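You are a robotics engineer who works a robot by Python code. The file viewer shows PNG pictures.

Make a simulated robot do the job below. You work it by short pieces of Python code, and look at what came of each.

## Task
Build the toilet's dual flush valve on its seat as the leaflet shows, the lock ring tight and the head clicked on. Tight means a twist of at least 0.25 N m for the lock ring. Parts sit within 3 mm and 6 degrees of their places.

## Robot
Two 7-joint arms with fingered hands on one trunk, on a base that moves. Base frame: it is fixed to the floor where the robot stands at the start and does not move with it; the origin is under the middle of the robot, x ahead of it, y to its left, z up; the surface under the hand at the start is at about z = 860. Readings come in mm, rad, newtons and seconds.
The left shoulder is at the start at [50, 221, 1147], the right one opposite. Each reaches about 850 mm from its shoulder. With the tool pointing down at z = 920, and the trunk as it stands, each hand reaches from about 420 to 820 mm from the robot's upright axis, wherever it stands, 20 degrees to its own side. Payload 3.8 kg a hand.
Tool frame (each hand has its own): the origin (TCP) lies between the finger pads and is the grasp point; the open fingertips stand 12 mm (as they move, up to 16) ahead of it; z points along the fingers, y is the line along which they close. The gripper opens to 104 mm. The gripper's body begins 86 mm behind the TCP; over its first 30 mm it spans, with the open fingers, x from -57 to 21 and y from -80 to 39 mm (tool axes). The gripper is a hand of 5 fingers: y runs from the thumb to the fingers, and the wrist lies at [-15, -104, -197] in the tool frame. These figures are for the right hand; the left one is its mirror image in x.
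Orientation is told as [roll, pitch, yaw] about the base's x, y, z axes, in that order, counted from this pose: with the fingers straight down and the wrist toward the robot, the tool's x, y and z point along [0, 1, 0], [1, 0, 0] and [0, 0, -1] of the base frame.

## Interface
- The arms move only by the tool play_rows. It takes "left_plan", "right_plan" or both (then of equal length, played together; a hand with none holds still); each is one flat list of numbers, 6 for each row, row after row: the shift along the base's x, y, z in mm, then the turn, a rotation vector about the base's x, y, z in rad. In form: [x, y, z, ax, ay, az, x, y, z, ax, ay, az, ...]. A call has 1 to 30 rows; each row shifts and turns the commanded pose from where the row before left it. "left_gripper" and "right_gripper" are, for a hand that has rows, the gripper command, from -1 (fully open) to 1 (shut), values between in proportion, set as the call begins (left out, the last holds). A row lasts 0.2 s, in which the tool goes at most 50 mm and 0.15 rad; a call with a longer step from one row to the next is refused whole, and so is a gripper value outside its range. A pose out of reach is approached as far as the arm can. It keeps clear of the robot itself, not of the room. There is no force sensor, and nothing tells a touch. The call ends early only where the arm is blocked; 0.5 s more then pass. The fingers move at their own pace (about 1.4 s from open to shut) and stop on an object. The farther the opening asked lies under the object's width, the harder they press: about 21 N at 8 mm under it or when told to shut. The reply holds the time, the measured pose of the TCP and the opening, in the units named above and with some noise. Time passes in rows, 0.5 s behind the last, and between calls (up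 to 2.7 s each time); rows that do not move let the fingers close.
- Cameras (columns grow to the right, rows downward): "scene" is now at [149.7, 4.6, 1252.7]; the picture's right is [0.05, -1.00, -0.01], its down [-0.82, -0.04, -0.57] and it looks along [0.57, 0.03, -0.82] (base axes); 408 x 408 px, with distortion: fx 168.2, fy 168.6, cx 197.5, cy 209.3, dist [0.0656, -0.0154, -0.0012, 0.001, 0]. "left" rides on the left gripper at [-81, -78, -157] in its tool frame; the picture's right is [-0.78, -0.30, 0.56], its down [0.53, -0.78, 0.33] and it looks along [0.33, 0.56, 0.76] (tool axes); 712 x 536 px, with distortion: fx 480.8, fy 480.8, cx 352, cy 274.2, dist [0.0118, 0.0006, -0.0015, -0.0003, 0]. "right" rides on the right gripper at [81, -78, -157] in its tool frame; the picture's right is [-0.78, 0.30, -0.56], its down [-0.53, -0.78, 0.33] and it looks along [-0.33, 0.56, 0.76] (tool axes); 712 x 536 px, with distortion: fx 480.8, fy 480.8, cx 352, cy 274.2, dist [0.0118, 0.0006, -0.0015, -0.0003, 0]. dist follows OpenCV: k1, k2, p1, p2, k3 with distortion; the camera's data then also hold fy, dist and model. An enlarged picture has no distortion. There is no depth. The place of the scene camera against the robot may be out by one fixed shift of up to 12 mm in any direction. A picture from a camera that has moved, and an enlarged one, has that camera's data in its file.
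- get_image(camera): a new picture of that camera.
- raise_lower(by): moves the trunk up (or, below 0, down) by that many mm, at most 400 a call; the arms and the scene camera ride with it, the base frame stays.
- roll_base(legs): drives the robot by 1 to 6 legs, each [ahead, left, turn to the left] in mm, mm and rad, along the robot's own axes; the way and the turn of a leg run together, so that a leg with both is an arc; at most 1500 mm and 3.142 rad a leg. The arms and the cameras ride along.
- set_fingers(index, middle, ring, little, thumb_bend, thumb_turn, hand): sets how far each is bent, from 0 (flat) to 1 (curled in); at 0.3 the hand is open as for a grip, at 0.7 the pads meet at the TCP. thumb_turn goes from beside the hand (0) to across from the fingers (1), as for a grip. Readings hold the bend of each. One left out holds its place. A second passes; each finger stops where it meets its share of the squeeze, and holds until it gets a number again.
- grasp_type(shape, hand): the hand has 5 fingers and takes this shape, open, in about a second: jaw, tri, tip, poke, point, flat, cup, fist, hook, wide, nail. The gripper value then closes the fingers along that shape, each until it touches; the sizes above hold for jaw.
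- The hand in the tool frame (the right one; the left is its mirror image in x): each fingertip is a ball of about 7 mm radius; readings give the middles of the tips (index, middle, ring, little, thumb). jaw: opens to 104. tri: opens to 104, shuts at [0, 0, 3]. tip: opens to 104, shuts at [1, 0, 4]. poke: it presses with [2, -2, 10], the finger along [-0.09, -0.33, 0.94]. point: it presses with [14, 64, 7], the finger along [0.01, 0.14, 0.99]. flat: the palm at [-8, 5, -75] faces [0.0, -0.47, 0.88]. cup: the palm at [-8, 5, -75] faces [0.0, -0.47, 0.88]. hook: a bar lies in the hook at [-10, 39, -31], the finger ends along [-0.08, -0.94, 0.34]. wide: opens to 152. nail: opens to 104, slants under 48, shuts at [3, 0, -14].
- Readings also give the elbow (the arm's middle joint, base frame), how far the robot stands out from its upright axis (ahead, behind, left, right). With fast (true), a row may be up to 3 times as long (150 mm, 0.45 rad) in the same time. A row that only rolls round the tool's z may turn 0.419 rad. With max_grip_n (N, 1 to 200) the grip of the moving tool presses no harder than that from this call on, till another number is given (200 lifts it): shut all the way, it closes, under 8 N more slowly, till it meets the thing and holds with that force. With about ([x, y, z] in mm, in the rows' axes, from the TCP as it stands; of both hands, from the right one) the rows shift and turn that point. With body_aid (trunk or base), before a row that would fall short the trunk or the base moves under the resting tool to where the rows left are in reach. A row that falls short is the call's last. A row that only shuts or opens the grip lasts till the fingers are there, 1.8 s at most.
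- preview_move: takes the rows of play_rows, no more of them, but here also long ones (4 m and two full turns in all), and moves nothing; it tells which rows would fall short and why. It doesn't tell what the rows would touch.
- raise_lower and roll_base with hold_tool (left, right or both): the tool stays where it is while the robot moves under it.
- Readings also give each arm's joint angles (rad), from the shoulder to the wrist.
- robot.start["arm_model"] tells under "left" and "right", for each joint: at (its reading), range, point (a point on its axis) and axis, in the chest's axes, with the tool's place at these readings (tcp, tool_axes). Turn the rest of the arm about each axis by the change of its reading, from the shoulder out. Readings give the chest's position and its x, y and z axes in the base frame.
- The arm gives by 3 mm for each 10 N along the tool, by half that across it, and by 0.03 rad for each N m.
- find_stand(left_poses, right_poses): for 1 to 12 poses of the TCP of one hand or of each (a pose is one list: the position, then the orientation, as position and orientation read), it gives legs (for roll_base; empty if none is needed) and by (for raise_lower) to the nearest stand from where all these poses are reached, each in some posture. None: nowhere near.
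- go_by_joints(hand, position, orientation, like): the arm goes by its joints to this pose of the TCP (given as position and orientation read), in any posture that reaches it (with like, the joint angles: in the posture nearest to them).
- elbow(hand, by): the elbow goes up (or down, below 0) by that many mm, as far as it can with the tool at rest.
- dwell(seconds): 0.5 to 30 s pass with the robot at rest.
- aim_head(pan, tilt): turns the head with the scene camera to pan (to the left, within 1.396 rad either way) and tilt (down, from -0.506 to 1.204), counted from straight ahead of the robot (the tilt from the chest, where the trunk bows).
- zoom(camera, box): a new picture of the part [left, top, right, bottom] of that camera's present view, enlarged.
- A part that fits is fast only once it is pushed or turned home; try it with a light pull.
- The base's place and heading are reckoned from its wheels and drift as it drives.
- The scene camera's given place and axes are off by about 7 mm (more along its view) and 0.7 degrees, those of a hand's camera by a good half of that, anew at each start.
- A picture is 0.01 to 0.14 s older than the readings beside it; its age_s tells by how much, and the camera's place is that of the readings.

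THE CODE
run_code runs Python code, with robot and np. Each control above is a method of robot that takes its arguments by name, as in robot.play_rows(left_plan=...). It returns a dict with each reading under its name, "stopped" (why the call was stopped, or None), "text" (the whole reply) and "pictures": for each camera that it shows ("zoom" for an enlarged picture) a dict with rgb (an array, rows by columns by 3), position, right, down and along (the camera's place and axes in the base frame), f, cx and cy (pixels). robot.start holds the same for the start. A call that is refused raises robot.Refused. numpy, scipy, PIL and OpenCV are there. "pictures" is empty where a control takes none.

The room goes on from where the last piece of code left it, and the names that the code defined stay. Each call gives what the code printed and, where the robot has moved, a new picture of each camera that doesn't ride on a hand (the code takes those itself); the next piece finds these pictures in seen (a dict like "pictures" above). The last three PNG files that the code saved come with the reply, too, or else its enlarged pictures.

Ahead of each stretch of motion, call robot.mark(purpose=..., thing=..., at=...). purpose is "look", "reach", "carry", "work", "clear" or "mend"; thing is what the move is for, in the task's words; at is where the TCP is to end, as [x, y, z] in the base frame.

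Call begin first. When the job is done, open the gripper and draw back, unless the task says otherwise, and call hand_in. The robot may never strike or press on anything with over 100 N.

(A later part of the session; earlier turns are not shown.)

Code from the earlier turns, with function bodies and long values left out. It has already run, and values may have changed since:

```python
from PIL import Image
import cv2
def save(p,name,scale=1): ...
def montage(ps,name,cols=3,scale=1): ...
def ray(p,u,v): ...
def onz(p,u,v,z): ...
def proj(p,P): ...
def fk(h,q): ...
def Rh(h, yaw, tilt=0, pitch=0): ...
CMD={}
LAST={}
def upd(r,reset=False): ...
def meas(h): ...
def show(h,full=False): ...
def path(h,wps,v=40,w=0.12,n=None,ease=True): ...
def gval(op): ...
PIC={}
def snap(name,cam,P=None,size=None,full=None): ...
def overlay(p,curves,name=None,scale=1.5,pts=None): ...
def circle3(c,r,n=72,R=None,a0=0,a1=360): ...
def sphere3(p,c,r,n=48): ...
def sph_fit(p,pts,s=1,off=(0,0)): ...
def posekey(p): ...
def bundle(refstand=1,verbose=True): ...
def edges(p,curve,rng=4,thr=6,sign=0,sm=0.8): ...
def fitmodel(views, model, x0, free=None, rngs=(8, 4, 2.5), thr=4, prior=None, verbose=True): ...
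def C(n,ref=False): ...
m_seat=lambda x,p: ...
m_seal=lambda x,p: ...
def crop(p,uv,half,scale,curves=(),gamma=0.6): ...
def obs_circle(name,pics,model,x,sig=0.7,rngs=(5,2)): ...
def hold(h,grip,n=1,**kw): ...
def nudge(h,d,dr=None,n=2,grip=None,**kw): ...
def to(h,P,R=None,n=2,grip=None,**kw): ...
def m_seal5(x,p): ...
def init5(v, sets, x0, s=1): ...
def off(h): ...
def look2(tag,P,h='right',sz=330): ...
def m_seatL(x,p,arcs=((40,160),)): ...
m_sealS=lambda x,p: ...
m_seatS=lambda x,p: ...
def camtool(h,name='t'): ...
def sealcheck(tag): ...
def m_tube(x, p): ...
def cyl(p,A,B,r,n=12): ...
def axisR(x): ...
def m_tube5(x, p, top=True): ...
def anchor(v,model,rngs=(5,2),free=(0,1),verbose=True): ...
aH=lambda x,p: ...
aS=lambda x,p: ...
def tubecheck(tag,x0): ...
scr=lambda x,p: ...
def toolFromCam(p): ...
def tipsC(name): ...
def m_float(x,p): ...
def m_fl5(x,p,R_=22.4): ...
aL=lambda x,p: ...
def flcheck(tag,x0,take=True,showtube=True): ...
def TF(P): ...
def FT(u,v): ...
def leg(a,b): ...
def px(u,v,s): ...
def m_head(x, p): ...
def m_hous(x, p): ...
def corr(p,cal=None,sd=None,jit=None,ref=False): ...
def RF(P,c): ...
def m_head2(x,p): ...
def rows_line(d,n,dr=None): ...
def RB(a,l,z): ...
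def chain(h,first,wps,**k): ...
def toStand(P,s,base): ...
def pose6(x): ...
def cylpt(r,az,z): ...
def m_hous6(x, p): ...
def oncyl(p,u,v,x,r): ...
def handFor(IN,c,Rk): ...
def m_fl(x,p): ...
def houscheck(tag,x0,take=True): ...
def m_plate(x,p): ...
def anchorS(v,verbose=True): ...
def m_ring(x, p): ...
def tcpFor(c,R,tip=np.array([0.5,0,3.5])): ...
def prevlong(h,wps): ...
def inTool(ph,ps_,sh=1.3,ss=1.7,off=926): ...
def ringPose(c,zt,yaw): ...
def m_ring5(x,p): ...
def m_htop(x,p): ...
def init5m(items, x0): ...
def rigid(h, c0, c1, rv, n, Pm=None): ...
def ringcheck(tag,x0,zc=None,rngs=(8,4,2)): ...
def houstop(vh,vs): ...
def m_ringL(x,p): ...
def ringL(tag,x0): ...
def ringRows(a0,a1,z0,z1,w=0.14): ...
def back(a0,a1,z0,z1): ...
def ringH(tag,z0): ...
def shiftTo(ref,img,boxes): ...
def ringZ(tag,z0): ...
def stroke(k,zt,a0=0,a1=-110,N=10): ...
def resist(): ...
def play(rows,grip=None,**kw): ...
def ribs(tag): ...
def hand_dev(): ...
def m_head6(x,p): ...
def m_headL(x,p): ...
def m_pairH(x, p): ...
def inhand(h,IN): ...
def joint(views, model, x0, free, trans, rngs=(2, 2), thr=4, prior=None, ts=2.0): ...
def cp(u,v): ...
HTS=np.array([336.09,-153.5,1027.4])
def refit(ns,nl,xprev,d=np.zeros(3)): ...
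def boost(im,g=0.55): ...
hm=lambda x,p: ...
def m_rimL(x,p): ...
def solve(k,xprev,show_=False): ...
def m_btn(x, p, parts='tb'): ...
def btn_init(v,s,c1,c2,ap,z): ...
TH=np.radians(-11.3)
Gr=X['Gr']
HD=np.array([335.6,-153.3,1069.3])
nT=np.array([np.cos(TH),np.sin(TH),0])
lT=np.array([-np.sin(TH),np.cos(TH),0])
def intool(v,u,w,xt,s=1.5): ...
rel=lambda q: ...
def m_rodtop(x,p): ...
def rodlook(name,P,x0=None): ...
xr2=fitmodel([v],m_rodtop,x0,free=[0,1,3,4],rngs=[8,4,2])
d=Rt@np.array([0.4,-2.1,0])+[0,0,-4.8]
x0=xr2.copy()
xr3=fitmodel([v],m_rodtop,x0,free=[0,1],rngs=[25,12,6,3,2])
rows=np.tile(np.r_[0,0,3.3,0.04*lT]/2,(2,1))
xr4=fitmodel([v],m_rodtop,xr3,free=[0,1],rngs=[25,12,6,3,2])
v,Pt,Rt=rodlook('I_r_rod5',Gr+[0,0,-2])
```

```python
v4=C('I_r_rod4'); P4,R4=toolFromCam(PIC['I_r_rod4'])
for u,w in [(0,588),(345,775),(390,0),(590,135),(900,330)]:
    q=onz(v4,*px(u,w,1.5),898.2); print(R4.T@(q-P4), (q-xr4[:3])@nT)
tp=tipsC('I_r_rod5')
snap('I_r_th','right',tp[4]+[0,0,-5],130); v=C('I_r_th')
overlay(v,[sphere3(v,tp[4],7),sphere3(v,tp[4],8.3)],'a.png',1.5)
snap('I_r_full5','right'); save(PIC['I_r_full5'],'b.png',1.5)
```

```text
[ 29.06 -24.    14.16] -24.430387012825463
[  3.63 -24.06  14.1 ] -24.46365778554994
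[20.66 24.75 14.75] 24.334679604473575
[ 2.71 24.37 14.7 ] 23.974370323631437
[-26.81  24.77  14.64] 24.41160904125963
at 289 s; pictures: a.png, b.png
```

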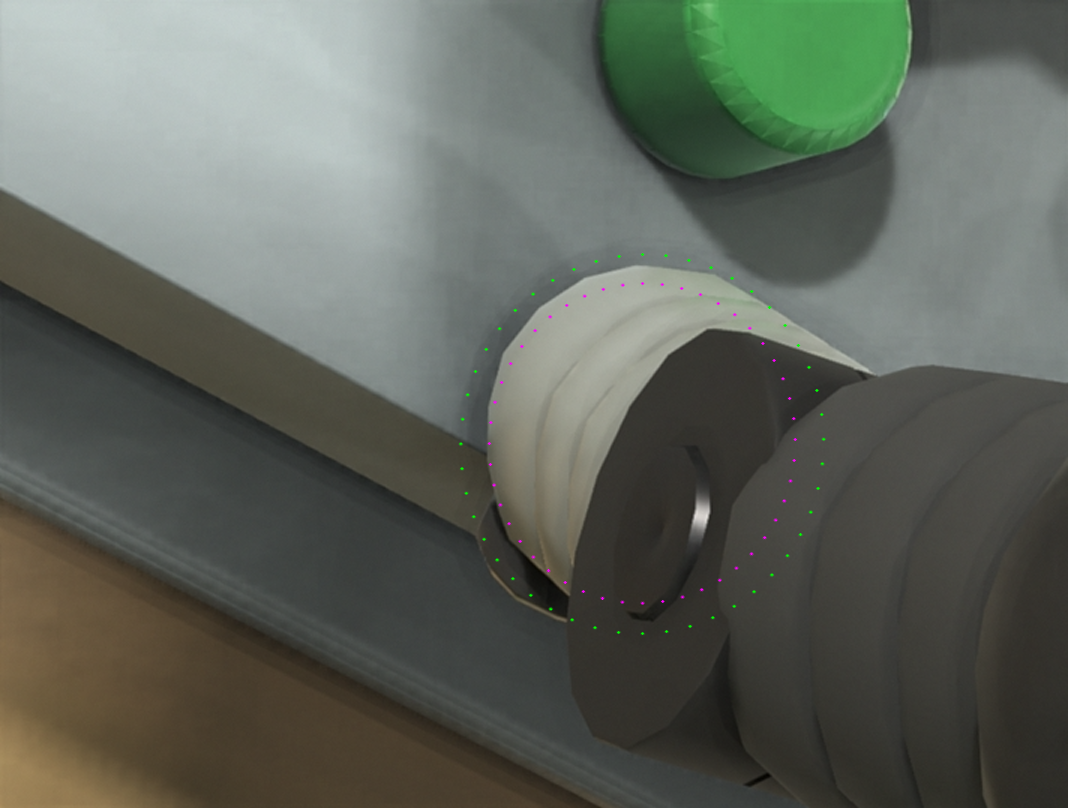

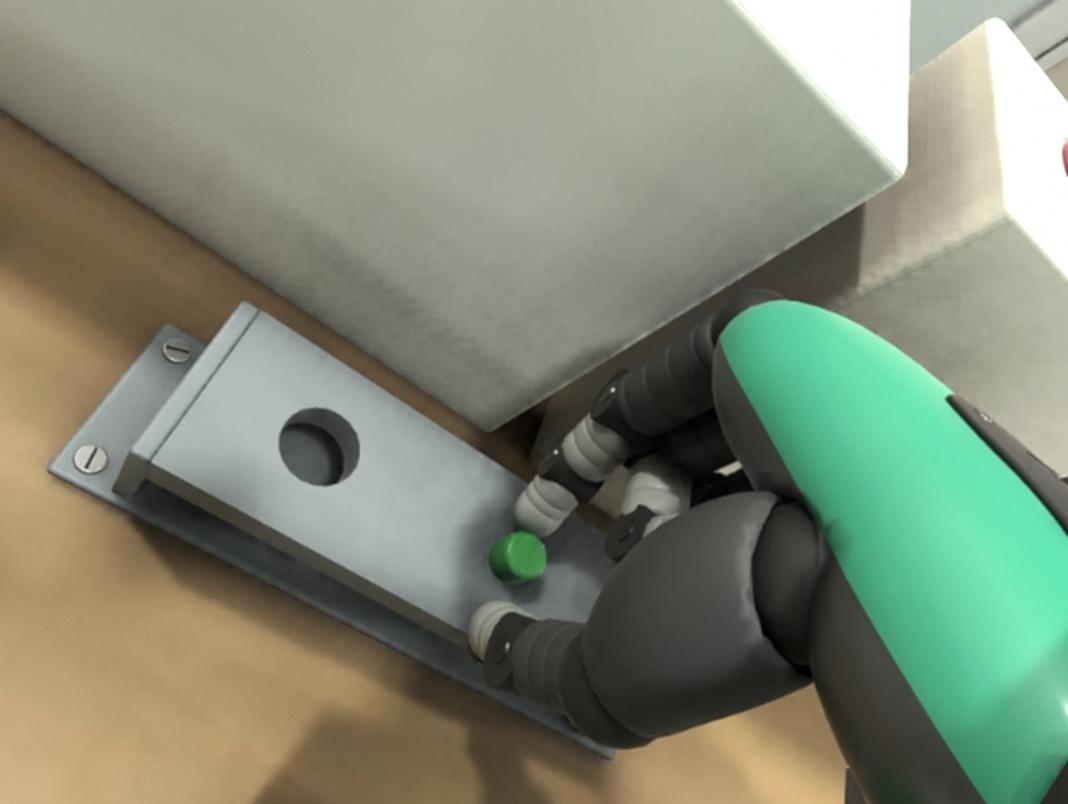

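```python
Pt,Rt=toolFromCam(PIC['I_r_th'])
for u,w in [(495,502),(478,540),(490,575),(520,600),(565,622)]:
    print((u,w),[intool(v,u,w,xt).round(1).tolist() for xt in (3.0,4.5,5.4)])
v3=C('I_s_tips'); P3_,R3_=toolFromCam(PIC['I_r_tips'])
for u,w in [(530,628),(537,641),(598,630),(598,610),(565,615)]:
    o,d=ray(v3,*px(u,w,2.5)); o=R3_.T@(o-P3_); d=R3_.T@d
    print((u,w),[(o+d*(yy-o[1])/d[1]).round(1).tolist() for yy in (-23,-26,-29)])
print(LAST['right_fingertips'],Pt)
```

```text
(495, 502) [[3.0, -25.2, 10.9], [4.5, -26.2, 7.8], [5.4, -26.8, 5.9]]
(478, 540) [[3.0, -27.1, 11.2], [4.5, -28.0, 8.1], [5.4, -28.5, 6.3]]
(490, 575) [[3.0, -28.9, 8.8], [4.5, -29.8, 5.7], [5.4, -30.3, 3.9]]
(520, 600) [[3.0, -30.4, 5.1], [4.5, -31.2, 2.1], [5.4, -31.7, 0.3]]
(565, 622) [[3.0, -31.7, 0.2], [4.5, -32.5, -2.7], [5.4, -33.0, -4.4]]
(530, 628) [[2.5, -23.0, 13.6], [3.1, -26.0, 11.0], [3.7, -29.0, 8.3]]
(537, 641) [[1.3, -23.0, 16.0], [1.9, -26.0, 13.3], [2.5, -29.0, 10.6]]
(598, 630) [[-6.8, -23.0, 14.3], [-6.1, -26.0, 11.6], [-5.4, -29.0, 8.9]]
(598, 610) [[-6.4, -23.0, 10.7], [-5.7, -26.0, 8.1], [-5.1, -29.0, 5.4]]
(565, 615) [[-2.0, -23.0, 11.5], [-1.4, -26.0, 8.8], [-0.7, -29.0, 6.2]]
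[[0.7, 13.0, 3.3], [-8.8, -4.1, -52.5], [-26.1, -5.9, -60.0], [-36.2, -6.8, -66.4], [0.8, -22.0, 3.1]] [ 529.65 -238.63  910.47]
at 289 s; pictures: none, as the robot has not moved
```

```python
robot.mark(purpose='mend',thing='green rod',at=[531.0,-238.8,912.4])
play({'right':np.array([[0,0,1.6,0,0,0],[0,0,0,0,0,0],[0,0,0,0,0,0]])}); show('right',True)
v,Pt,Rt=rodlook('I_r_rod6',Gr+[0,0,-2]); save(v,'a.png',1.2); print(Pt)
```

```text
TEXT: ["right joints allow a turn about the tool's z of: [0.175, -0.175]"]
right t 289.7 pos [ 529.8 -238.6  910.7] ori [0.003, -0.009, -0.195] open 22.7 | meas-cmd [-0.  -0.1 -1.1] [4. 3. 2.]
  tips [[0.7, 13.0, 3.3], [-8.8, -3.3, -56.5], [-24.6, -5.4, -64.3], [-36.2, -5.7, -69.3], [0.8, -22.0, 3.1]] bend [0.66, 0.99, 1.0, 1.0, 0.6, 1.0] 
  q [1.241, -0.021, -1.442, 0.337, 1.019, -0.681, 0.499] elbow [111.3, -243.1, 1205.3] chest [-149.8, 13.4, 1303.1] [0.9693, -0.2452, -0.0188] base [-124.7, 9.3, -0.247]
[ 529.73 -238.52  910.44]
at 290 s; pictures: scene, a.png
```

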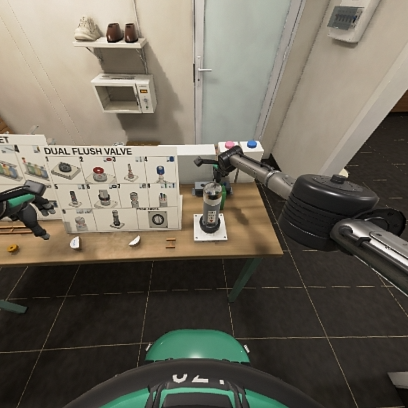

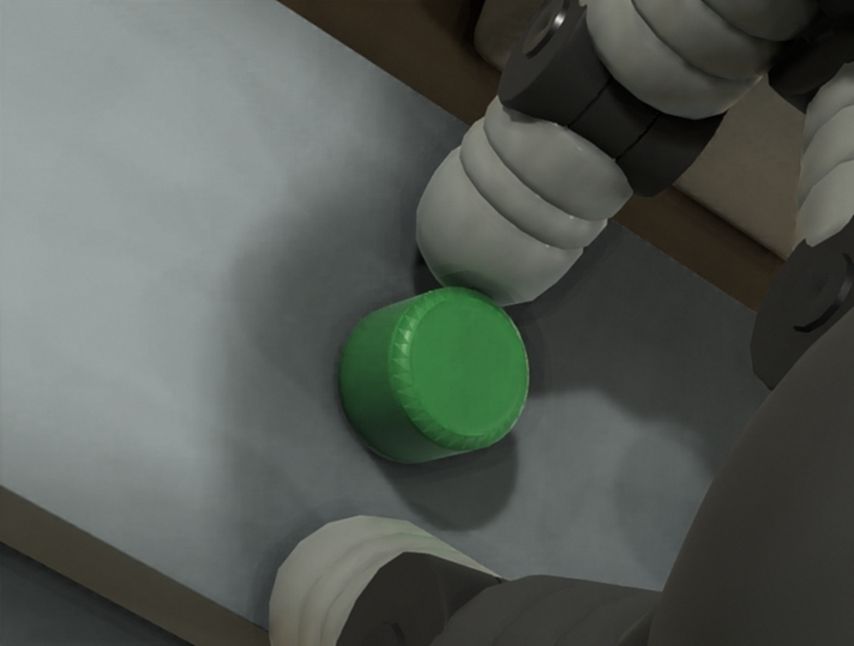

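```python
play({'right':np.array([[0,0,0.3,0,0,0],[0,0,0,0,0,0]])},{'right':gval(22)}); show('right',True)
v,Pt,Rt=rodlook('I_r_rod7',Gr+[0,0,-2]); save(v,'a.png',1.2); print(Pt)
```

```text
TEXT: ["right joints allow a turn about the tool's z of: [0.175, -0.175]"]
right t 290.7 pos [ 532.5 -238.8  913.2] ori [0.003, -0.012, -0.195] open 23.5 | meas-cmd [ 2.7 -0.3  1.1] [3. 0. 2.]
  tips [[1.4, 17.7, 4.5], [-9.5, -5.5, -49.0], [-25.1, -6.9, -55.9], [-37.1, -8.2, -63.3], [-0.7, -19.4, 3.2]] bend [0.61, 0.94, 0.95, 0.97, 0.62, 1.0] 
  q [1.243, -0.023, -1.44, 0.335, 1.019, -0.679, 0.496] elbow [109.4, -244.0, 1210.6] chest [-149.1, 14.3, 1303.1] [0.9693, -0.2451, -0.0197] base [-124.5, 9.3, -0.247]
[ 533.04 -239.6   914.02]
at 291 s; pictures: scene, a.png
```

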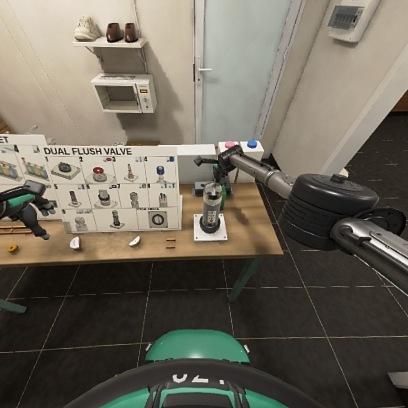

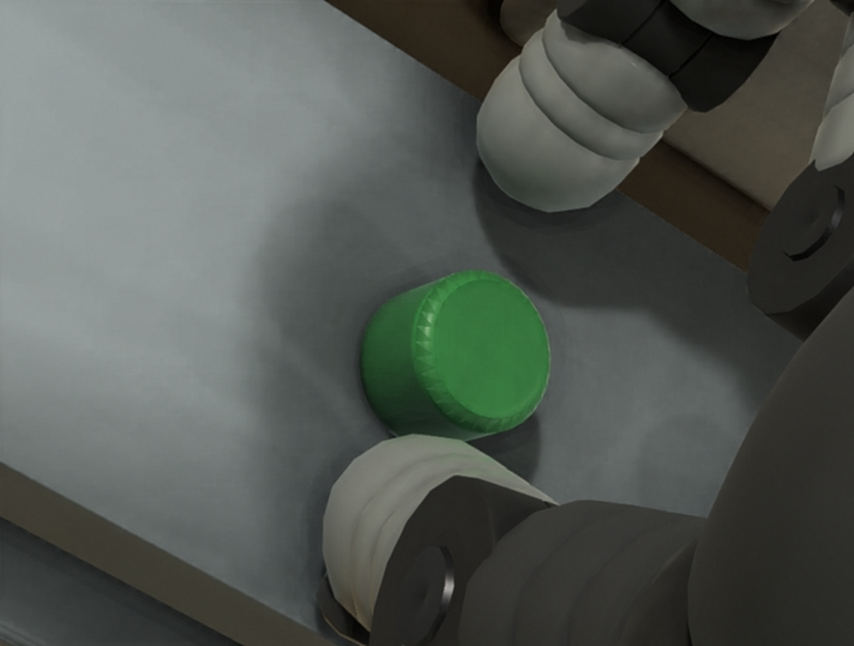

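```python
Q={'2':[1.234,0.059,-1.471,0.492,0.927,-0.679,0.632],'4':[1.241,-0.019,-1.442,0.34,1.019,-0.675,0.499],'5':[1.239,-0.017,-1.443,0.344,1.018,-0.681,0.503],'6':[1.241,-0.021,-1.442,0.337,1.019,-0.681,0.499],'7':[1.243,-0.023,-1.44,0.335,1.019,-0.679,0.496]}
cR=np.array(LAST['chest axes']).T
for k,q in Q.items(): print(k,cR@fk('right',np.array(q))[0]+[-149.7,13.9,1302.7])
def intoolview(name):
    v=C(name); Pt,Rt=toolFromCam(PIC[name]); q=dict(v); Rw=Rh('right',0)
    M=Rw@Rt.T
    q['position']=M@(np.array(v['position'])-Pt)
    for k in('right','down','along'): q[k]=M@np.array(v[k])
    return q   # tool-fixed frame, upright: x=tool y, y=tool x, z=-tool z
for k,uv,s in [('4',(602,432),1.5),('5',(470,358),1.2),('6',(466,360),1.2),('7',(490,346),1.2)]:
    q=intoolview('I_r_rod'+k); x0=np.r_[onz(q,*px(*uv,s),-3.0),6.5,9.4]
    x=fitmodel([q],m_rodtop,x0,free=[0,1],rngs=[10,5,2],verbose=False); print(k,x)
```

```text
2 [ 532.96 -238.89  914.7 ]
4 [ 531.82 -238.65  911.34]
5 [ 530.08 -238.68  909.57]
6 [ 530.66 -238.95  910.57]
7 [ 531.88 -238.25  912.27]
4 [-0.51  0.06 -3.    6.5   9.4 ]
5 [ 0.58 -0.27 -3.    6.5   9.4 ]
6 [ 0.71 -0.71 -3.    6.5   9.4 ]
7 [-2.55  0.19 -3.    6.5   9.4 ]
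at 291 s; pictures: none, as the robot has not moved
```

```python
robot.mark(purpose='reach',thing='green rod',at=[531.0,-238.5,912.0])
s=-0.9*nT
play({'right':np.array([[0,0,0,0,0,0],[s[0],s[1],-0.3,0,0,0],[s[0],s[1],-0.3,0,0,0],[0,0,0,0,0,0]])},{'right':1.0},max_grip_n=5); show('right',True)
v,Pt,Rt=rodlook('I_r_rod8',Gr+[0,0,-2]); save(v,'a.png',1.2); print(Pt)
```

```text
TEXT: ["right joints allow a turn about the tool's z of: [0.175, -0.175]"]
right t 292.8 pos [ 530.3 -239.4  911.8] ori [0.003, -0.013, -0.194] open 9.7 | meas-cmd [ 2.3 -1.3  0.3] [ 3. -1.  3.]
  tips [[0.7, 12.2, 3.6], [-8.0, -2.7, -57.1], [-25.6, -6.0, -63.0], [-35.8, -6.1, -67.6], [0.0, -11.2, 3.3]] bend [0.65, 0.99, 1.0, 1.0, 0.67, 1.0] 
  q [1.239, 0.021, -1.456, 0.417, 0.991, -0.695, 0.552] elbow [108.2, -256.1, 1204.1] chest [-149.4, 14.5, 1303.1] [0.9693, -0.2451, -0.0195] base [-124.6, 9.4, -0.247]
[ 528.55 -238.42  911.7 ]
at 293 s; pictures: scene, a.png
```

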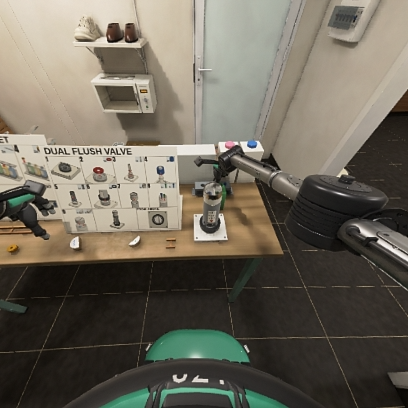

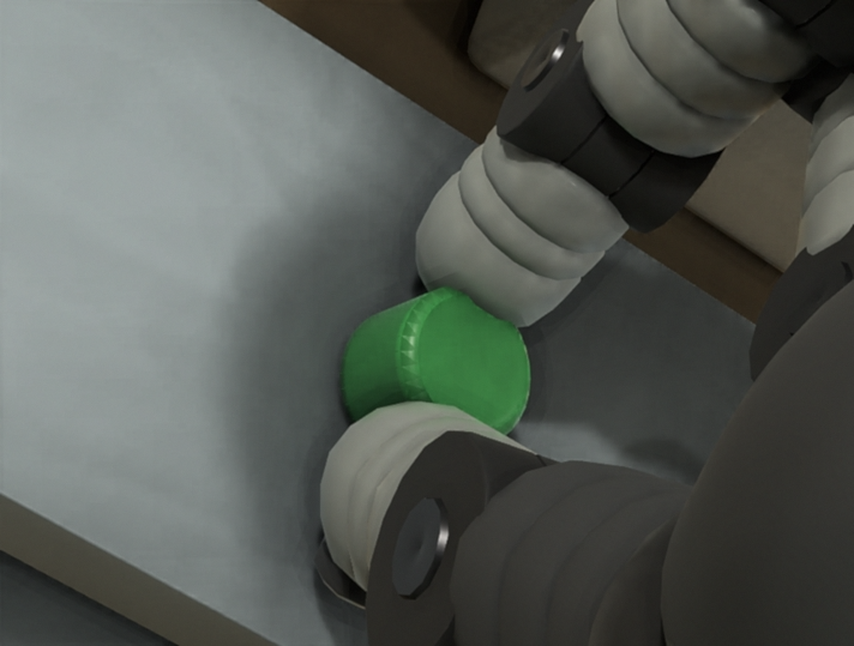

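```python
robot.mark(purpose='carry',thing='green rod',at=[333.0,-166.5,1085.0])
play({'right':np.array([[0,0,4,0,0,0],[0,0,8,0,0,0]])}); show('right',True)
Pt=meas('right')[0]
v,Pt,Rt=rodlook('I_r_rod9',Pt+[0,0,-8]); print(Pt)
def toolcrop(name,size=600,mm=40):
    # resample to a fixed virtual view in the tool frame
    q=intoolview(name); o=np.array(q['position']); al=np.array([0,0,-8.])-o; D=np.linalg.norm(al); al/=D
    rt=np.cross(al,[0,0,1.]); rt/=np.linalg.norm(rt); dn=np.cross(al,rt)
    g=(np.arange(size)-size/2)/size*mm; U,V=np.meshgrid(g,g)
    Pp=o+al*D+U[...,None]*rt+V[...,None]*dn
    uv=proj(q,Pp.reshape(-1,3)).reshape(size,size,2).astype(np.float32)
    return cv2.remap(np.asarray(q['rgb']).astype(np.uint8),uv[...,0],uv[...,1],cv2.INTER_CUBIC)
montage([toolcrop('I_r_rod8'),toolcrop('I_r_rod9')],'a.png',2)
```

```text
TEXT: ["right joints allow a turn about the tool's z of: [0.349, -0.175]"]
right t 293.6 pos [ 528.7 -238.9  923.8] ori [0.003, -0.013, -0.194] open 9.8 | meas-cmd [ 0.7 -0.8  0.3] [ 3. -1.  3.]
  tips [[0.7, 12.2, 3.6], [-7.8, -2.3, -57.1], [-25.1, -5.5, -63.8], [-36.8, -6.0, -69.9], [0.8, -11.0, 2.8]] bend [0.65, 1.0, 1.0, 1.0, 0.67, 1.0] 
  q [1.251, 0.075, -1.463, 0.52, 0.965, -0.735, 0.606] elbow [106.7, -270.5, 1207.8] chest [-149.4, 14.0, 1303.1] [0.9693, -0.2451, -0.0196] base [-124.7, 9.3, -0.247]
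[ 528.28 -239.31  924.73]
at 294 s; pictures: scene, a.png
```

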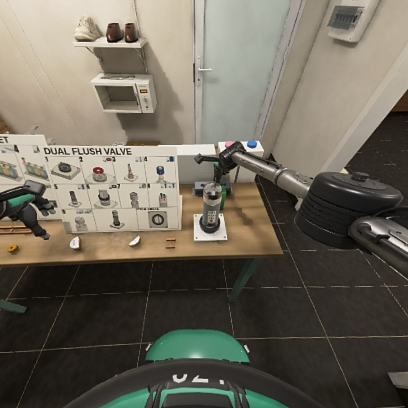

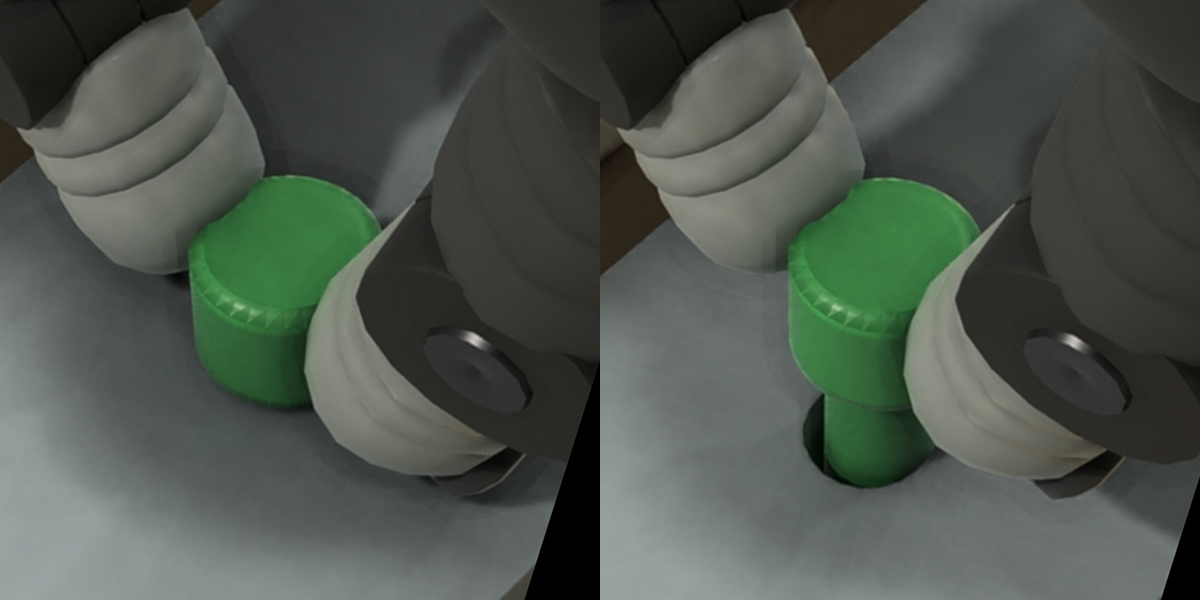

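```python
def m_headS(x,p):
    c,R=pose6(x); a=R[:,2]; b=-R[:,1]; f=c-a*19.9
    return [circle3(c,28,60,R),circle3(c-a*19.85,28,40,R,a0=-85,a1=70),circle3(c-a*41.9,28,40,R,a0=-85,a1=70),
            circle3(f+b*10,4.4,20,R,a0=60,a1=280),circle3(f+b*10,7.4,20,R,a0=80,a1=260),circle3(f-b*13.4,4.4,20,R,a0=70,a1=290),circle3(f-b*13.4,7.4,20,R,a0=120,a1=260)]
vs=C('I_s_head')
xHD=fitmodel([vs],m_headS,np.r_[HTS+[0,0,41.9],0,0,np.radians(169)],free=[0,1,3,4,5],rngs=[3,2],prior=[1,1,1,.01,.01,.05]); print(np.degrees(xHD[3:]))
overlay(vs,m_headS(xHD,vs),'a.png',2.5)
c,Rk=pose6(xHD); HG=c+Rk@[0,13.4,-19.9]; HB=c+Rk@[0,-10,-19.9]; print(HG,HB)
YR=np.radians(72); Rp=Rh('right',YR,0,0.012)
P0=CMD['right'][0]; Rc=CMD['right'][1]
hovG=np.array([HG[0]-0.7,HG[1],1120.])
wps=[(P0+[0.7,0,15],Rc),(P0+[0.7,0,42],Rc),(np.array([503,-238,1065.]),Rh('right',TH+0.1)),(np.array([420,-205,1135.]),Rh('right',np.radians(35))),(hovG+[6,-2,8],Rp),(hovG,Rp)]
rows=path('right',wps,v=30,w=0.13); print(len(rows)); print(rows[:6].round(1))
print(robot.preview_move(right_plan=[float(v) for v in rows.ravel()])['text'])
```

```text
fit [ 336.35 -152.05 1069.3    -0.05   -0.02    2.94] n 212 med 0.32
[ -2.83  -1.09 168.46]
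[ 334.04 -166.14 1050.02] [ 338.73 -143.24 1048.98]
18
[[ 0.6  0.  11.5  0.   0.   0. ]
 [ 0.1  0.  23.1  0.   0.   0. ]
 [-1.7  0.  29.6  0.   0.   0. ]
 [-6.6  0.  31.1  0.   0.   0. ]
 [-9.3  0.  28.3  0.   0.   0. ]
 [-9.8  0.1 21.   0.   0.   0. ]]
every row is in reach
right fingertips at the last pose, as now bent (base frame): [[338.0, -155.0, 1116.0], [342.0, -172.0, 1177.0], [357.0, -180.0, 1184.0], [368.0, -185.0, 1190.0], [331.0, -177.0, 1117.0]]
at 294 s; pictures: scene, a.png
```

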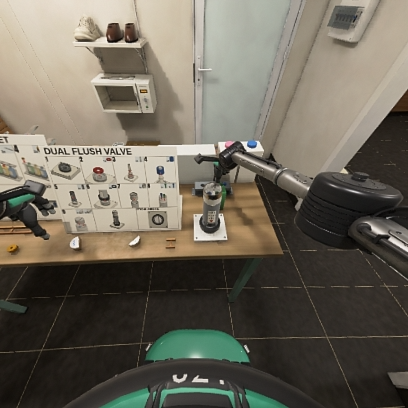

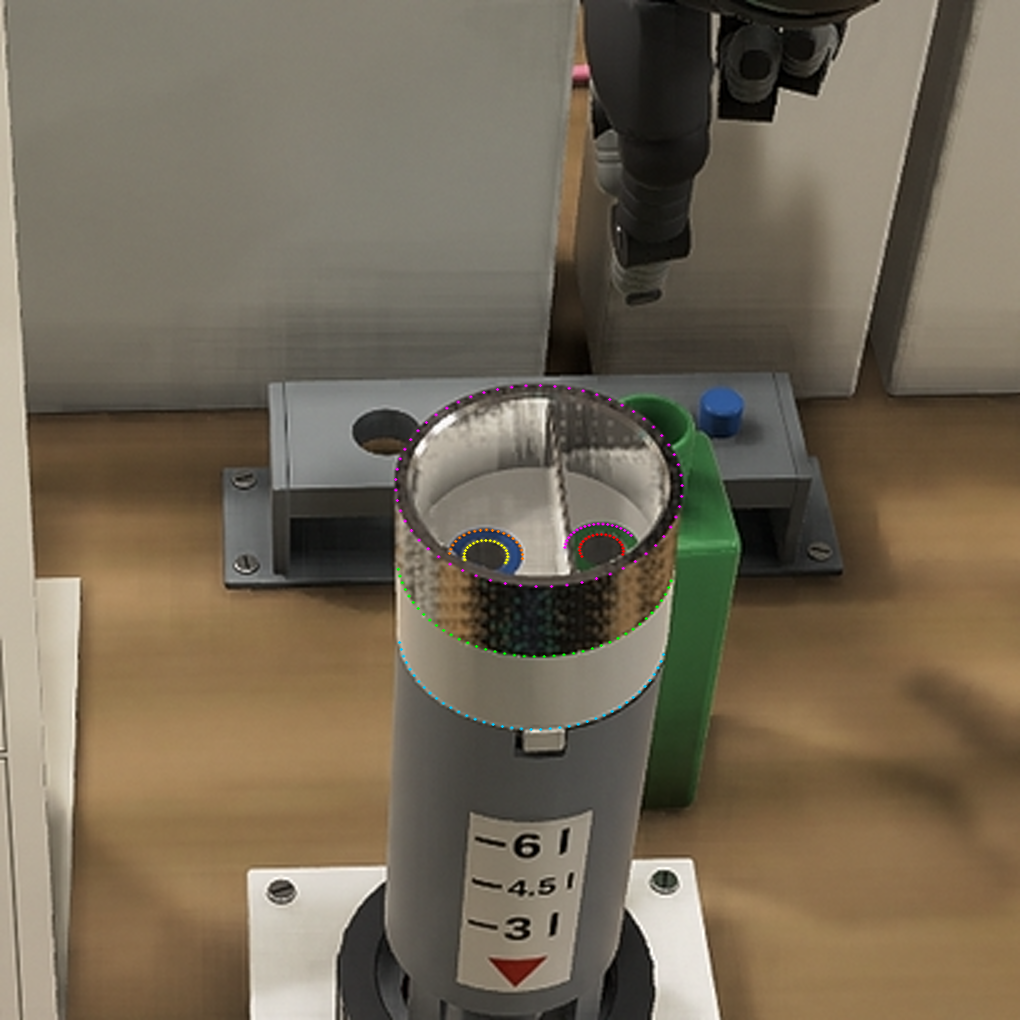

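```python
for k in ['12','13','14','15']:
    vl=C('G_l_head'+k); best=None
    for dx in (-2,0,2):
        for dy in (-3,-1,1):
            for tx in (-0.04,0):
                xx=np.r_[HTS+[dx-1,dy,45],tx,0,np.radians(169),HTS]
                xx=fitmodel([vl],hm,xx,free=[0,1,2,3,4,5],rngs=[8,4,2],thr=3,verbose=False,prior=[5,5,5,.03,.03,.03,1,1,1])
                n=sum(len(edges(vl,c,1.5,3)) for c in hm(xx,vl))
                if best is None or n>best[0]: best=(n,xx)
    vs_=C('G_s_head'+k); xs_=fitmodel([vs_],hm,np.r_[HTS+[0,0.5,41.9],best[1][3:6],HTS],free=[0,1,3,4],rngs=[3,2],verbose=False)
    print(k,best[0],best[1][:3],np.degrees(best[1][3:6]),'| scene',xs_[:3],np.degrees(xs_[3:5]))
snap('I_s_head2','scene',HD-[0,0,20],68); vs=C('I_s_head2')
def m_stack(x,p):
    c,R=pose6(x); a=R[:,2]
    return m_headS(x,p)+cyl(p,c-a*22,c-a*40,28,8)
xHD=fitmodel([vs],m_stack,xHD,free=[0,1,3,4,5],rngs=[2,1.5]); print(np.degrees(xHD[3:]))
xh=fitmodel([vs],lambda x,p:cyl(p,np.array([x[0],x[1],1022]),np.array([x[2],x[3],950]),28.1,24),[336.1,-153.5,336.1,-153.5],free=[1,3],rngs=[2,1.5])
xh0=fitmodel([C('E_s_hous2')],lambda x,p:cyl(p,np.array([x[0],x[1],1022]),np.array([x[2],x[3],950]),28.1,24),[336.1,-153.5,336.1,-153.5],free=[1,3],rngs=[2,1.5])
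im=overlay(vs,m_stack(xHD,vs),None,4); Image.fromarray(im[560:1300,560:1160]).resize((900,1110),Image.LANCZOS).save('a.png')
```

```text
12 158 [ 335.77 -153.92 1074.21] [  1.49   1.46 170.61] | scene [ 335.58 -153.59 1069.3 ] [ 0.43 -0.94]
13 165 [ 335.05 -154.13 1072.23] [  0.44   0.75 170.59] | scene [ 336.73 -153.66 1069.3 ] [0.35 0.8 ]
14 167 [ 334.36 -151.39 1073.32] [ -1.07  -0.03 169.02] | scene [ 336.59 -152.82 1069.3 ] [-1.3   0.36]
15 169 [ 333.34 -151.69 1073.95] [ -2.27  -0.97 169.06] | scene [ 336.31 -152.09 1069.3 ] [-2.35 -0.6 ]
fit [ 336.34 -152.11 1069.3    -0.05   -0.02    2.95] n 222 med 0.36
[ -2.74  -1.15 169.09]
fit [ 336.1  -153.78  336.1  -153.67] n 41 med 0.14
fit [ 336.1  -153.68  336.1  -153.71] n 43 med 0.32
at 294 s; pictures: a.png
```

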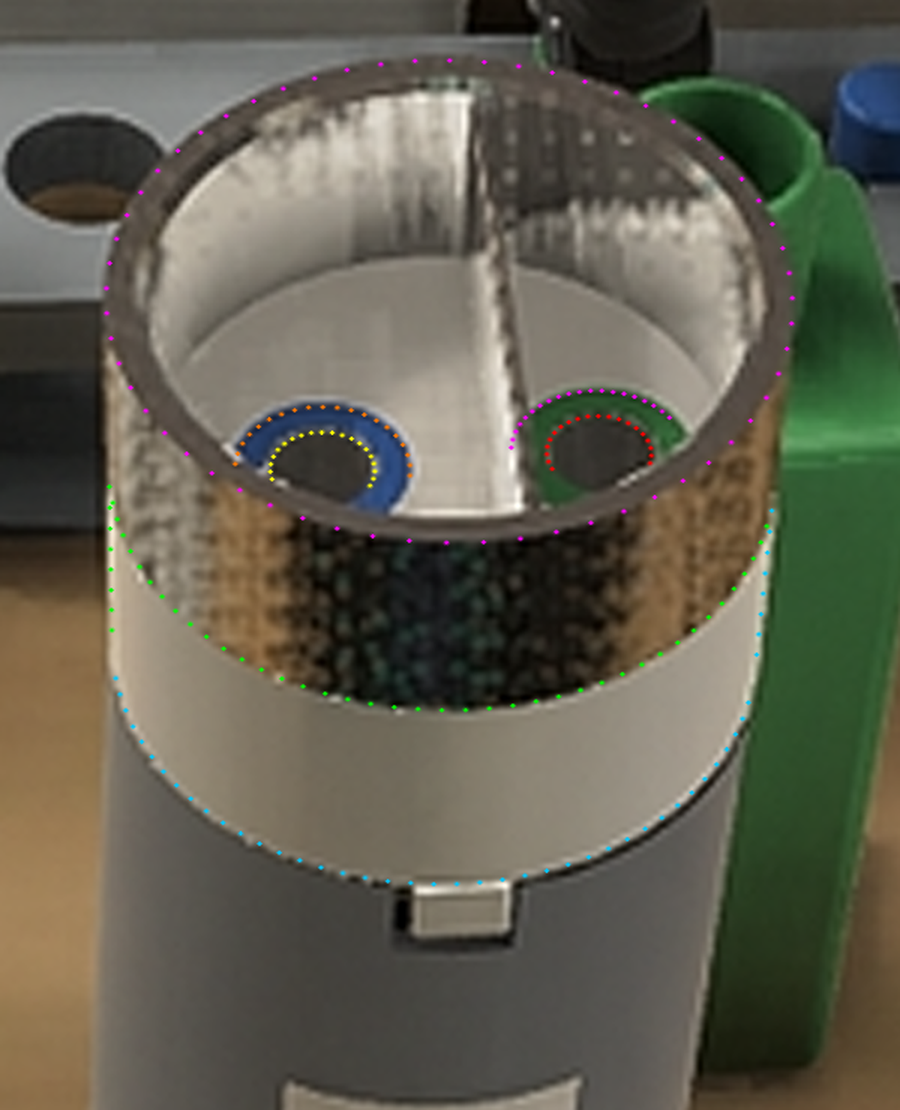

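```python
robot.mark(purpose='mend',thing='head',at=[338.0,-157.3,1082.0])
upd(robot.grasp_type(shape='tip',hand='left')); show('left',True)
v,Pt,Rt=rodlook('I_r_rod10',meas('right')[0]+[0,0,-8])
a,b=toolcrop('I_r_rod9'),toolcrop('I_r_rod10')
print(shiftTo({'rgb':a},{'rgb':b},[((185,230,300,400),10),((60,150,180,270),10)]))
montage([a,b],'a.png',2)
c,Rk=pose6(xHD); DV=c+Rk@[-3,4.8,0]; print(DV)
RLp=Rh('left',np.radians(-11))
wl=[(np.array([358,200,1100.]),Rh('left',0.05)),(np.array([342,-90,1125.]),RLp),(DV+[0,3,32],RLp),(DV+[0,0,20],RLp)]
W=np.array([420,-292,1130.])
wr=[(P0+[0.7,0,15],Rc),(P0+[0.7,0,42],Rc),(np.array([500,-250,1065.]),Rh('right',TH+0.1)),(W,Rp)]
rR=path('right',wr,v=30,w=0.135); rL=path('left',wl,n=len(rR)+1)
rR=np.r_[rR,np.zeros((len(rL)-len(rR),6))]
print(len(rL))
print(robot.preview_move(right_plan=[float(v) for v in rR.ravel()],left_plan=[float(v) for v in rL.ravel()])['text'])
print(np.c_[CMD['left'][0]+np.cumsum(rL[:,:3],0),CMD['right'][0]+np.cumsum(rR[:,:3],0),np.degrees(np.cumsum(rR[:,5]))-11].round(0))
```

```text
left t 294.5 pos [ 367.   322.4 1010.2] ori [-0.001, -0.003, 0.201] open 99.2 | meas-cmd [1.  0.4 0.2] [-0. -3. -1.]
  tips [[-1.1, 58.5, 1.9], [8.5, -3.0, -46.3], [24.5, -7.5, -54.3], [36.1, -7.9, -61.5], [-0.4, -59.6, 2.2]] bend [0.3, 0.92, 0.95, 0.96, 0.33, 0.97] 
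  q [0.531, 1.74, -0.89, 2.164, 0.801, -0.89, 1.309] elbow [18.1, 499.3, 1335.5] chest [-149.1, 14.3, 1303.1] [0.9693, -0.2451, -0.0198] base [-124.6, 9.4, -0.247]
[(0.75, -0.25, 0.97), (0.25, 0.0, 0.98)]
[ 338.37 -157.38 1069.59]
18
every row is in reach
left fingertips at the last pose, as now bent (base frame): [[395.0, -169.0, 1088.0], [336.0, -147.0, 1136.0], [336.0, -131.0, 1145.0], [337.0, -120.0, 1152.0], [280.0, -146.0, 1088.0]]
right fingertips at the last pose, as now bent (base frame): [[424.0, -281.0, 1126.0], [428.0, -298.0, 1187.0], [444.0, -306.0, 1194.0], [455.0, -311.0, 1200.0], [417.0, -303.0, 1127.0]]
[[ 365.  312. 1020.  529. -238.  935.  -11.]
 [ 364.  293. 1040.  529. -238.  959.  -11.]
 [ 362.  267. 1063.  526. -239.  990.  -10.]
 [ 361.  241. 1083.  518. -242. 1023.   -8.]
 [ 359.  214. 1096.  507. -247. 1051.   -7.]
 [ 357.  185. 1103.  498. -251. 1068.   -4.]
 [ 355.  155. 1107.  490. -255. 1079.    4.]
 [ 354.  124. 1112.  482. -258. 1089.   12.]
 [ 352.   91. 1115.  474. -262. 1098.   19.]
 [ 350.   58. 1118.  466. -266. 1106.   27.]
 [ 348.   24. 1121.  459. -270. 1113.   34.]
 [ 346.   -9. 1123.  451. -274. 1119.   42.]
 [ 345.  -42. 1124.  443. -279. 1124.   50.]
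 [ 343.  -74. 1125.  435. -283. 1127.   57.]
 [ 341. -107. 1123.  428. -287. 1129.   65.]
 [ 339. -142. 1112.  422. -291. 1130.   70.]
 [ 338. -155. 1100.  420. -292. 1130.   72.]
 [ 338. -157. 1090.  420. -292. 1130.   72.]]
at 295 s; pictures: scene, a.png
```

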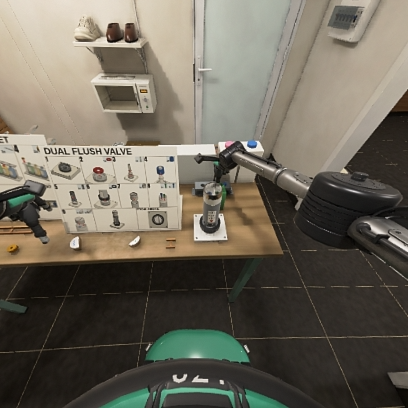

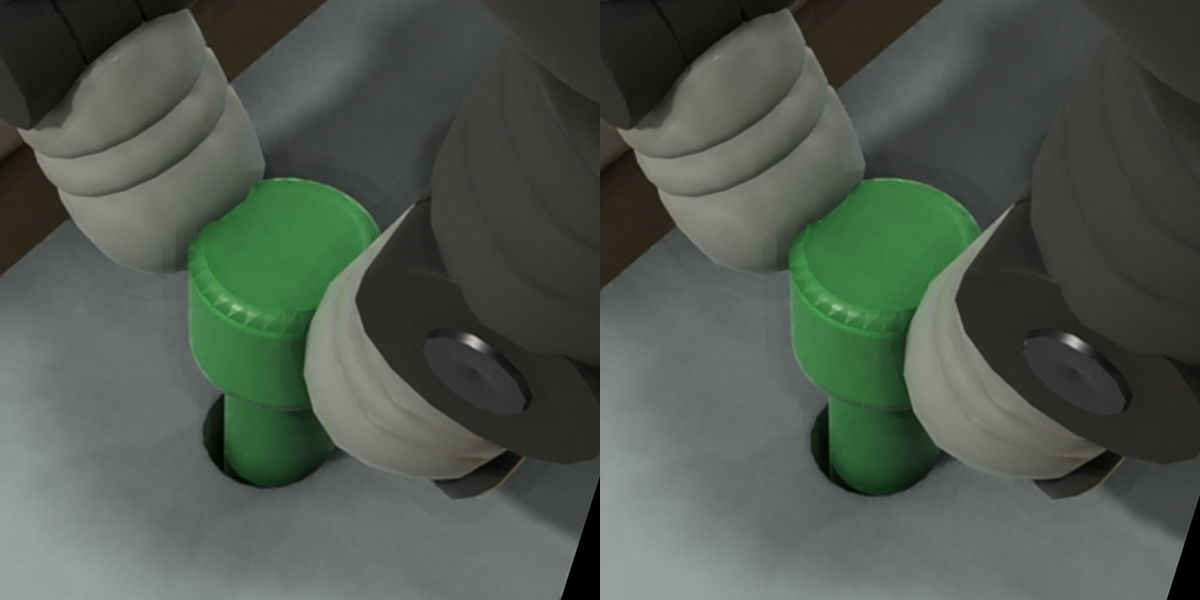

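```python
play({'left':rL,'right':rR},{'left':1.0}); show('left',True); show('right',True)
snap('J_s_head','scene',HD+[0,0,5],68); snap('J_l_head','left',HD,260)
v,Pt,Rt=rodlook('I_r_rod11',meas('right')[0]+[0,0,-15]); snap('I_s_rod11','scene',meas('right')[0]+[0,0,-15],40)
tp=tipsC('J_l_head'); vl=C('J_l_head'); vs=C('J_s_head')
overlay(vs,[sphere3(vs,tp[0],7),sphere3(vs,tp[4],7)],'a.png',2.5); overlay(vl,[sphere3(vl,tp[0],7),sphere3(vl,tp[4],7)],'b.png',1.5)
montage([PIC['I_r_rod11'],PIC['I_s_rod11']],'c.png',2)
```

```text
TEXT: ["left joints allow a turn about the tool's z of: [2.793, -1.745]", "right joints allow a turn about the tool's z of: [3.142, -0.175]"]
left t 298.7 pos [ 338.2 -156.1 1090.5] ori [-0.001, 0.001, -0.196] open 0.2 | meas-cmd [-0.2  1.3  0.9] [-1.  1. -4.]
  tips [[-2.3, 3.8, 3.9], [9.4, -3.4, -47.9], [25.3, -6.5, -56.6], [36.6, -7.8, -63.2], [-0.2, -7.4, 2.5]] bend [0.7, 0.93, 0.96, 0.97, 0.7, 1.0] 
  q [1.122, 0.225, -1.131, 1.726, 0.499, -1.744, 1.197] elbow [209.6, 189.6, 1183.8] chest [-149.3, 14.1, 1303.6] [0.9693, -0.2451, -0.0196] base [-124.7, 9.4, -0.247]
right t 298.7 pos [ 421.  -293.1 1128.6] ori [-0.002, -0.016, 1.254] open 7.0 | meas-cmd [ 1.  -1.1 -1.4] [ 3. -4. -3.]
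  tips [[0.7, 12.2, 3.6], [-7.8, -2.3, -57.1], [-25.1, -5.5, -63.8], [-36.8, -6.0, -69.9], [0.5, -11.3, 4.1]] bend [0.66, 1.0, 1.0, 1.0, 0.68, 1.0] 
  q [1.447, 0.431, -1.089, 0.752, 1.791, -1.524, -1.208] elbow [76.6, -371.9, 1279.8] chest [-149.3, 14.1, 1303.6] [0.9693, -0.2451, -0.0196] base [-124.7, 9.4, -0.247]
at 299 s; pictures: scene, a.png, b.png, c.png
```

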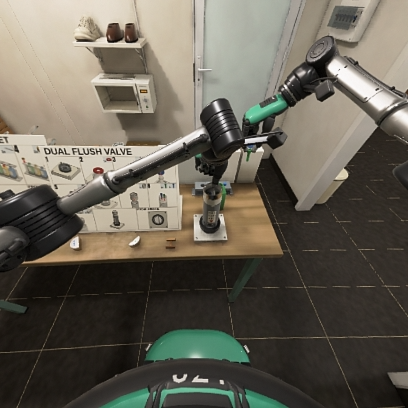

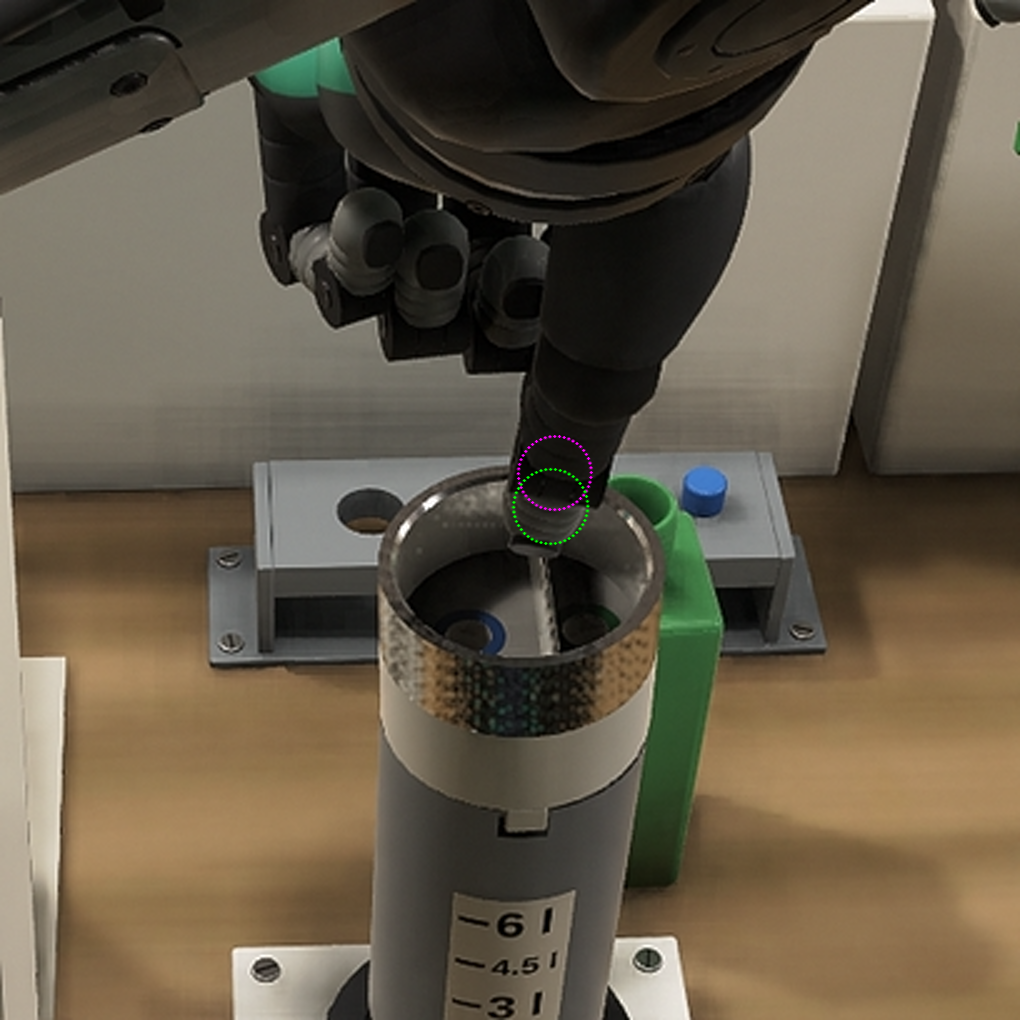

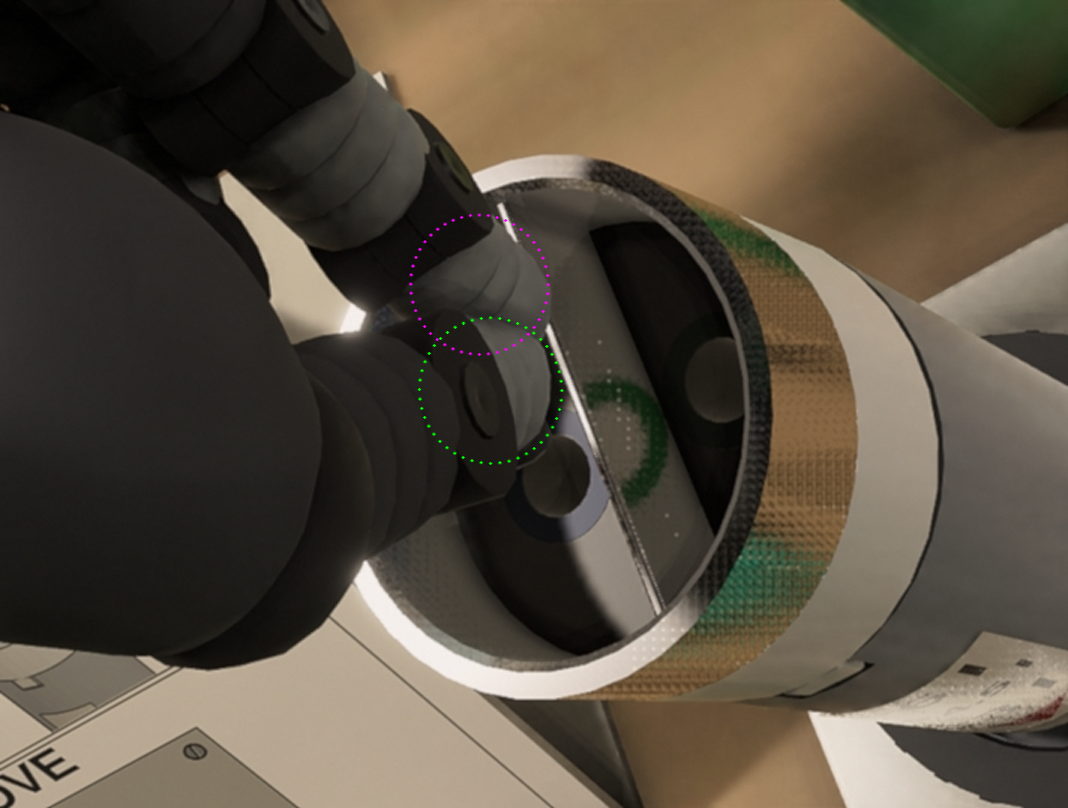

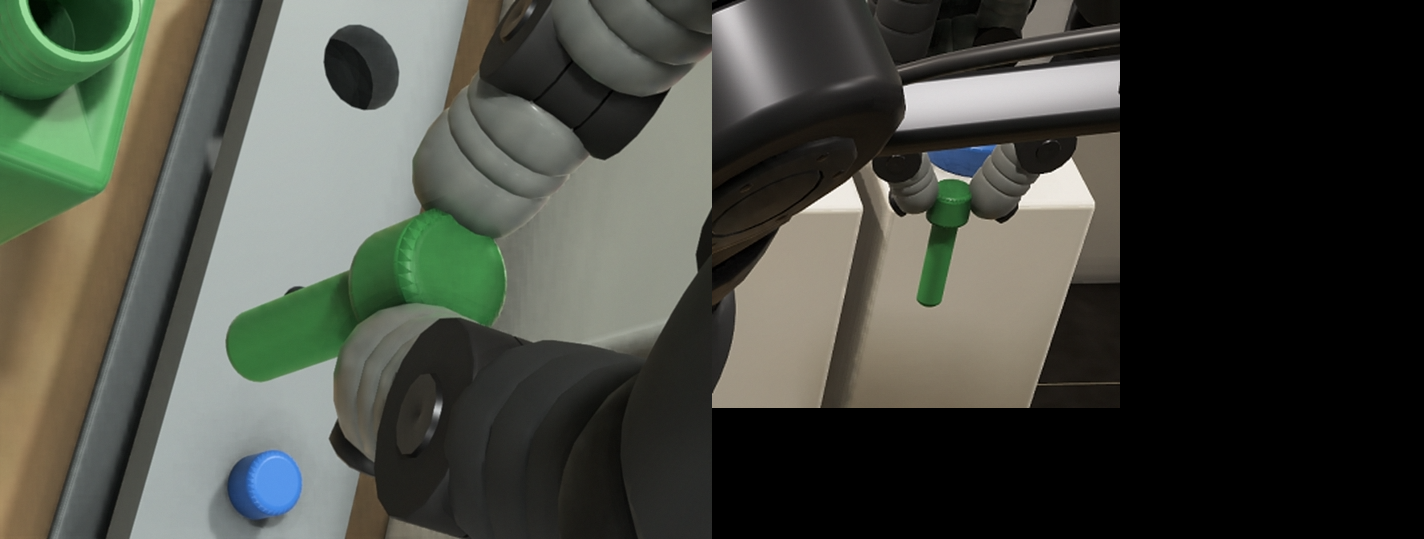

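```python
best=None
for dx in (-3,0,3):
    for dy in (-3,0,3):
        xx=np.r_[xHD[:3]+[dx-2,dy,3],xHD[3:6],HTS]
        xx=fitmodel([vl],hm,xx,free=[0,1,2,3,4,5],rngs=[8,4,2],thr=3,verbose=False,prior=[5,5,5,.03,.03,.03,1,1,1])
        n=sum(len(edges(vl,c,1.5,3)) for c in hm(xx,vl))
        if best is None or n>best[0]: best=(n,xx)
xx=best[1]; print(xx[:3],np.degrees(xx[3:6]))
c,Rk=pose6(xx); Pt,Rt=toolFromCam(PIC['J_l_head']); print(Pt)
def inpart(v,u,w,x,zz):
    c,R=pose6(x); o,d=ray(v,u,w); o=R.T@(o-c); d=R.T@d; return o+d*(zz-o[2])/d[2]
for u,w in [(501,207),(551,332),(660,610)]:
    print([inpart(vl,*px(u,w,1.5),xx,zz).round(1).tolist() for zz in (0,-2)])
print('floor line',[inpart(vl,*px(u,w,1.5),xx,-19.9).round(1).tolist() for u,w in [(590,233),(712,530)]])
print('tips in head frame',(tp[[0,4]]-c)@Rk)
vs=C('J_s_head'); xs=fitmodel([vs],m_stack,xHD,free=[0,1,3,4,5],rngs=[2,1.5])
for u,w in [(541,560),(556,650)]: print([inpart(vs,*px(u,w,2.5),xs,zz).round(1).tolist() for zz in (0,-2)])
print('thumb nail (scene)',[inpart(vs,*px(535,548,2.5),xs,zz).round(1).tolist() for zz in (8,10)])
overlay(vl,hm(xx,vl),'b.png',1.5)
```

```text
[ 332.79 -151.34 1074.51] [ -2.64  -0.98 169.22]
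[ 337.8  -155.89 1091.18]
[[-22.2, 6.0, 0.0], [-23.3, 5.0, -2.0]]
[[-6.6, 6.0, 0.0], [-7.5, 5.0, -2.0]]
[[24.0, 5.8, 0.0], [23.5, 4.8, -2.0]]
floor line [[-23.3, 5.9, -19.9], [13.9, 5.5, -19.9]]
tips in head frame [[-9.87  6.39 12.26]
 [ 1.28  4.29 14.05]]
fit [ 336.39 -152.03 1069.3    -0.05   -0.02    2.95] n 175 med 0.32
[[-0.6, 4.1, 0.0], [-2.6, 4.4, -2.0]]
[[23.9, 4.3, 0.0], [22.0, 4.6, -2.0]]
thumb nail (scene) [[4.1, 2.1, 8.0], [6.2, 1.8, 10.0]]
at 299 s; pictures: b.png
```

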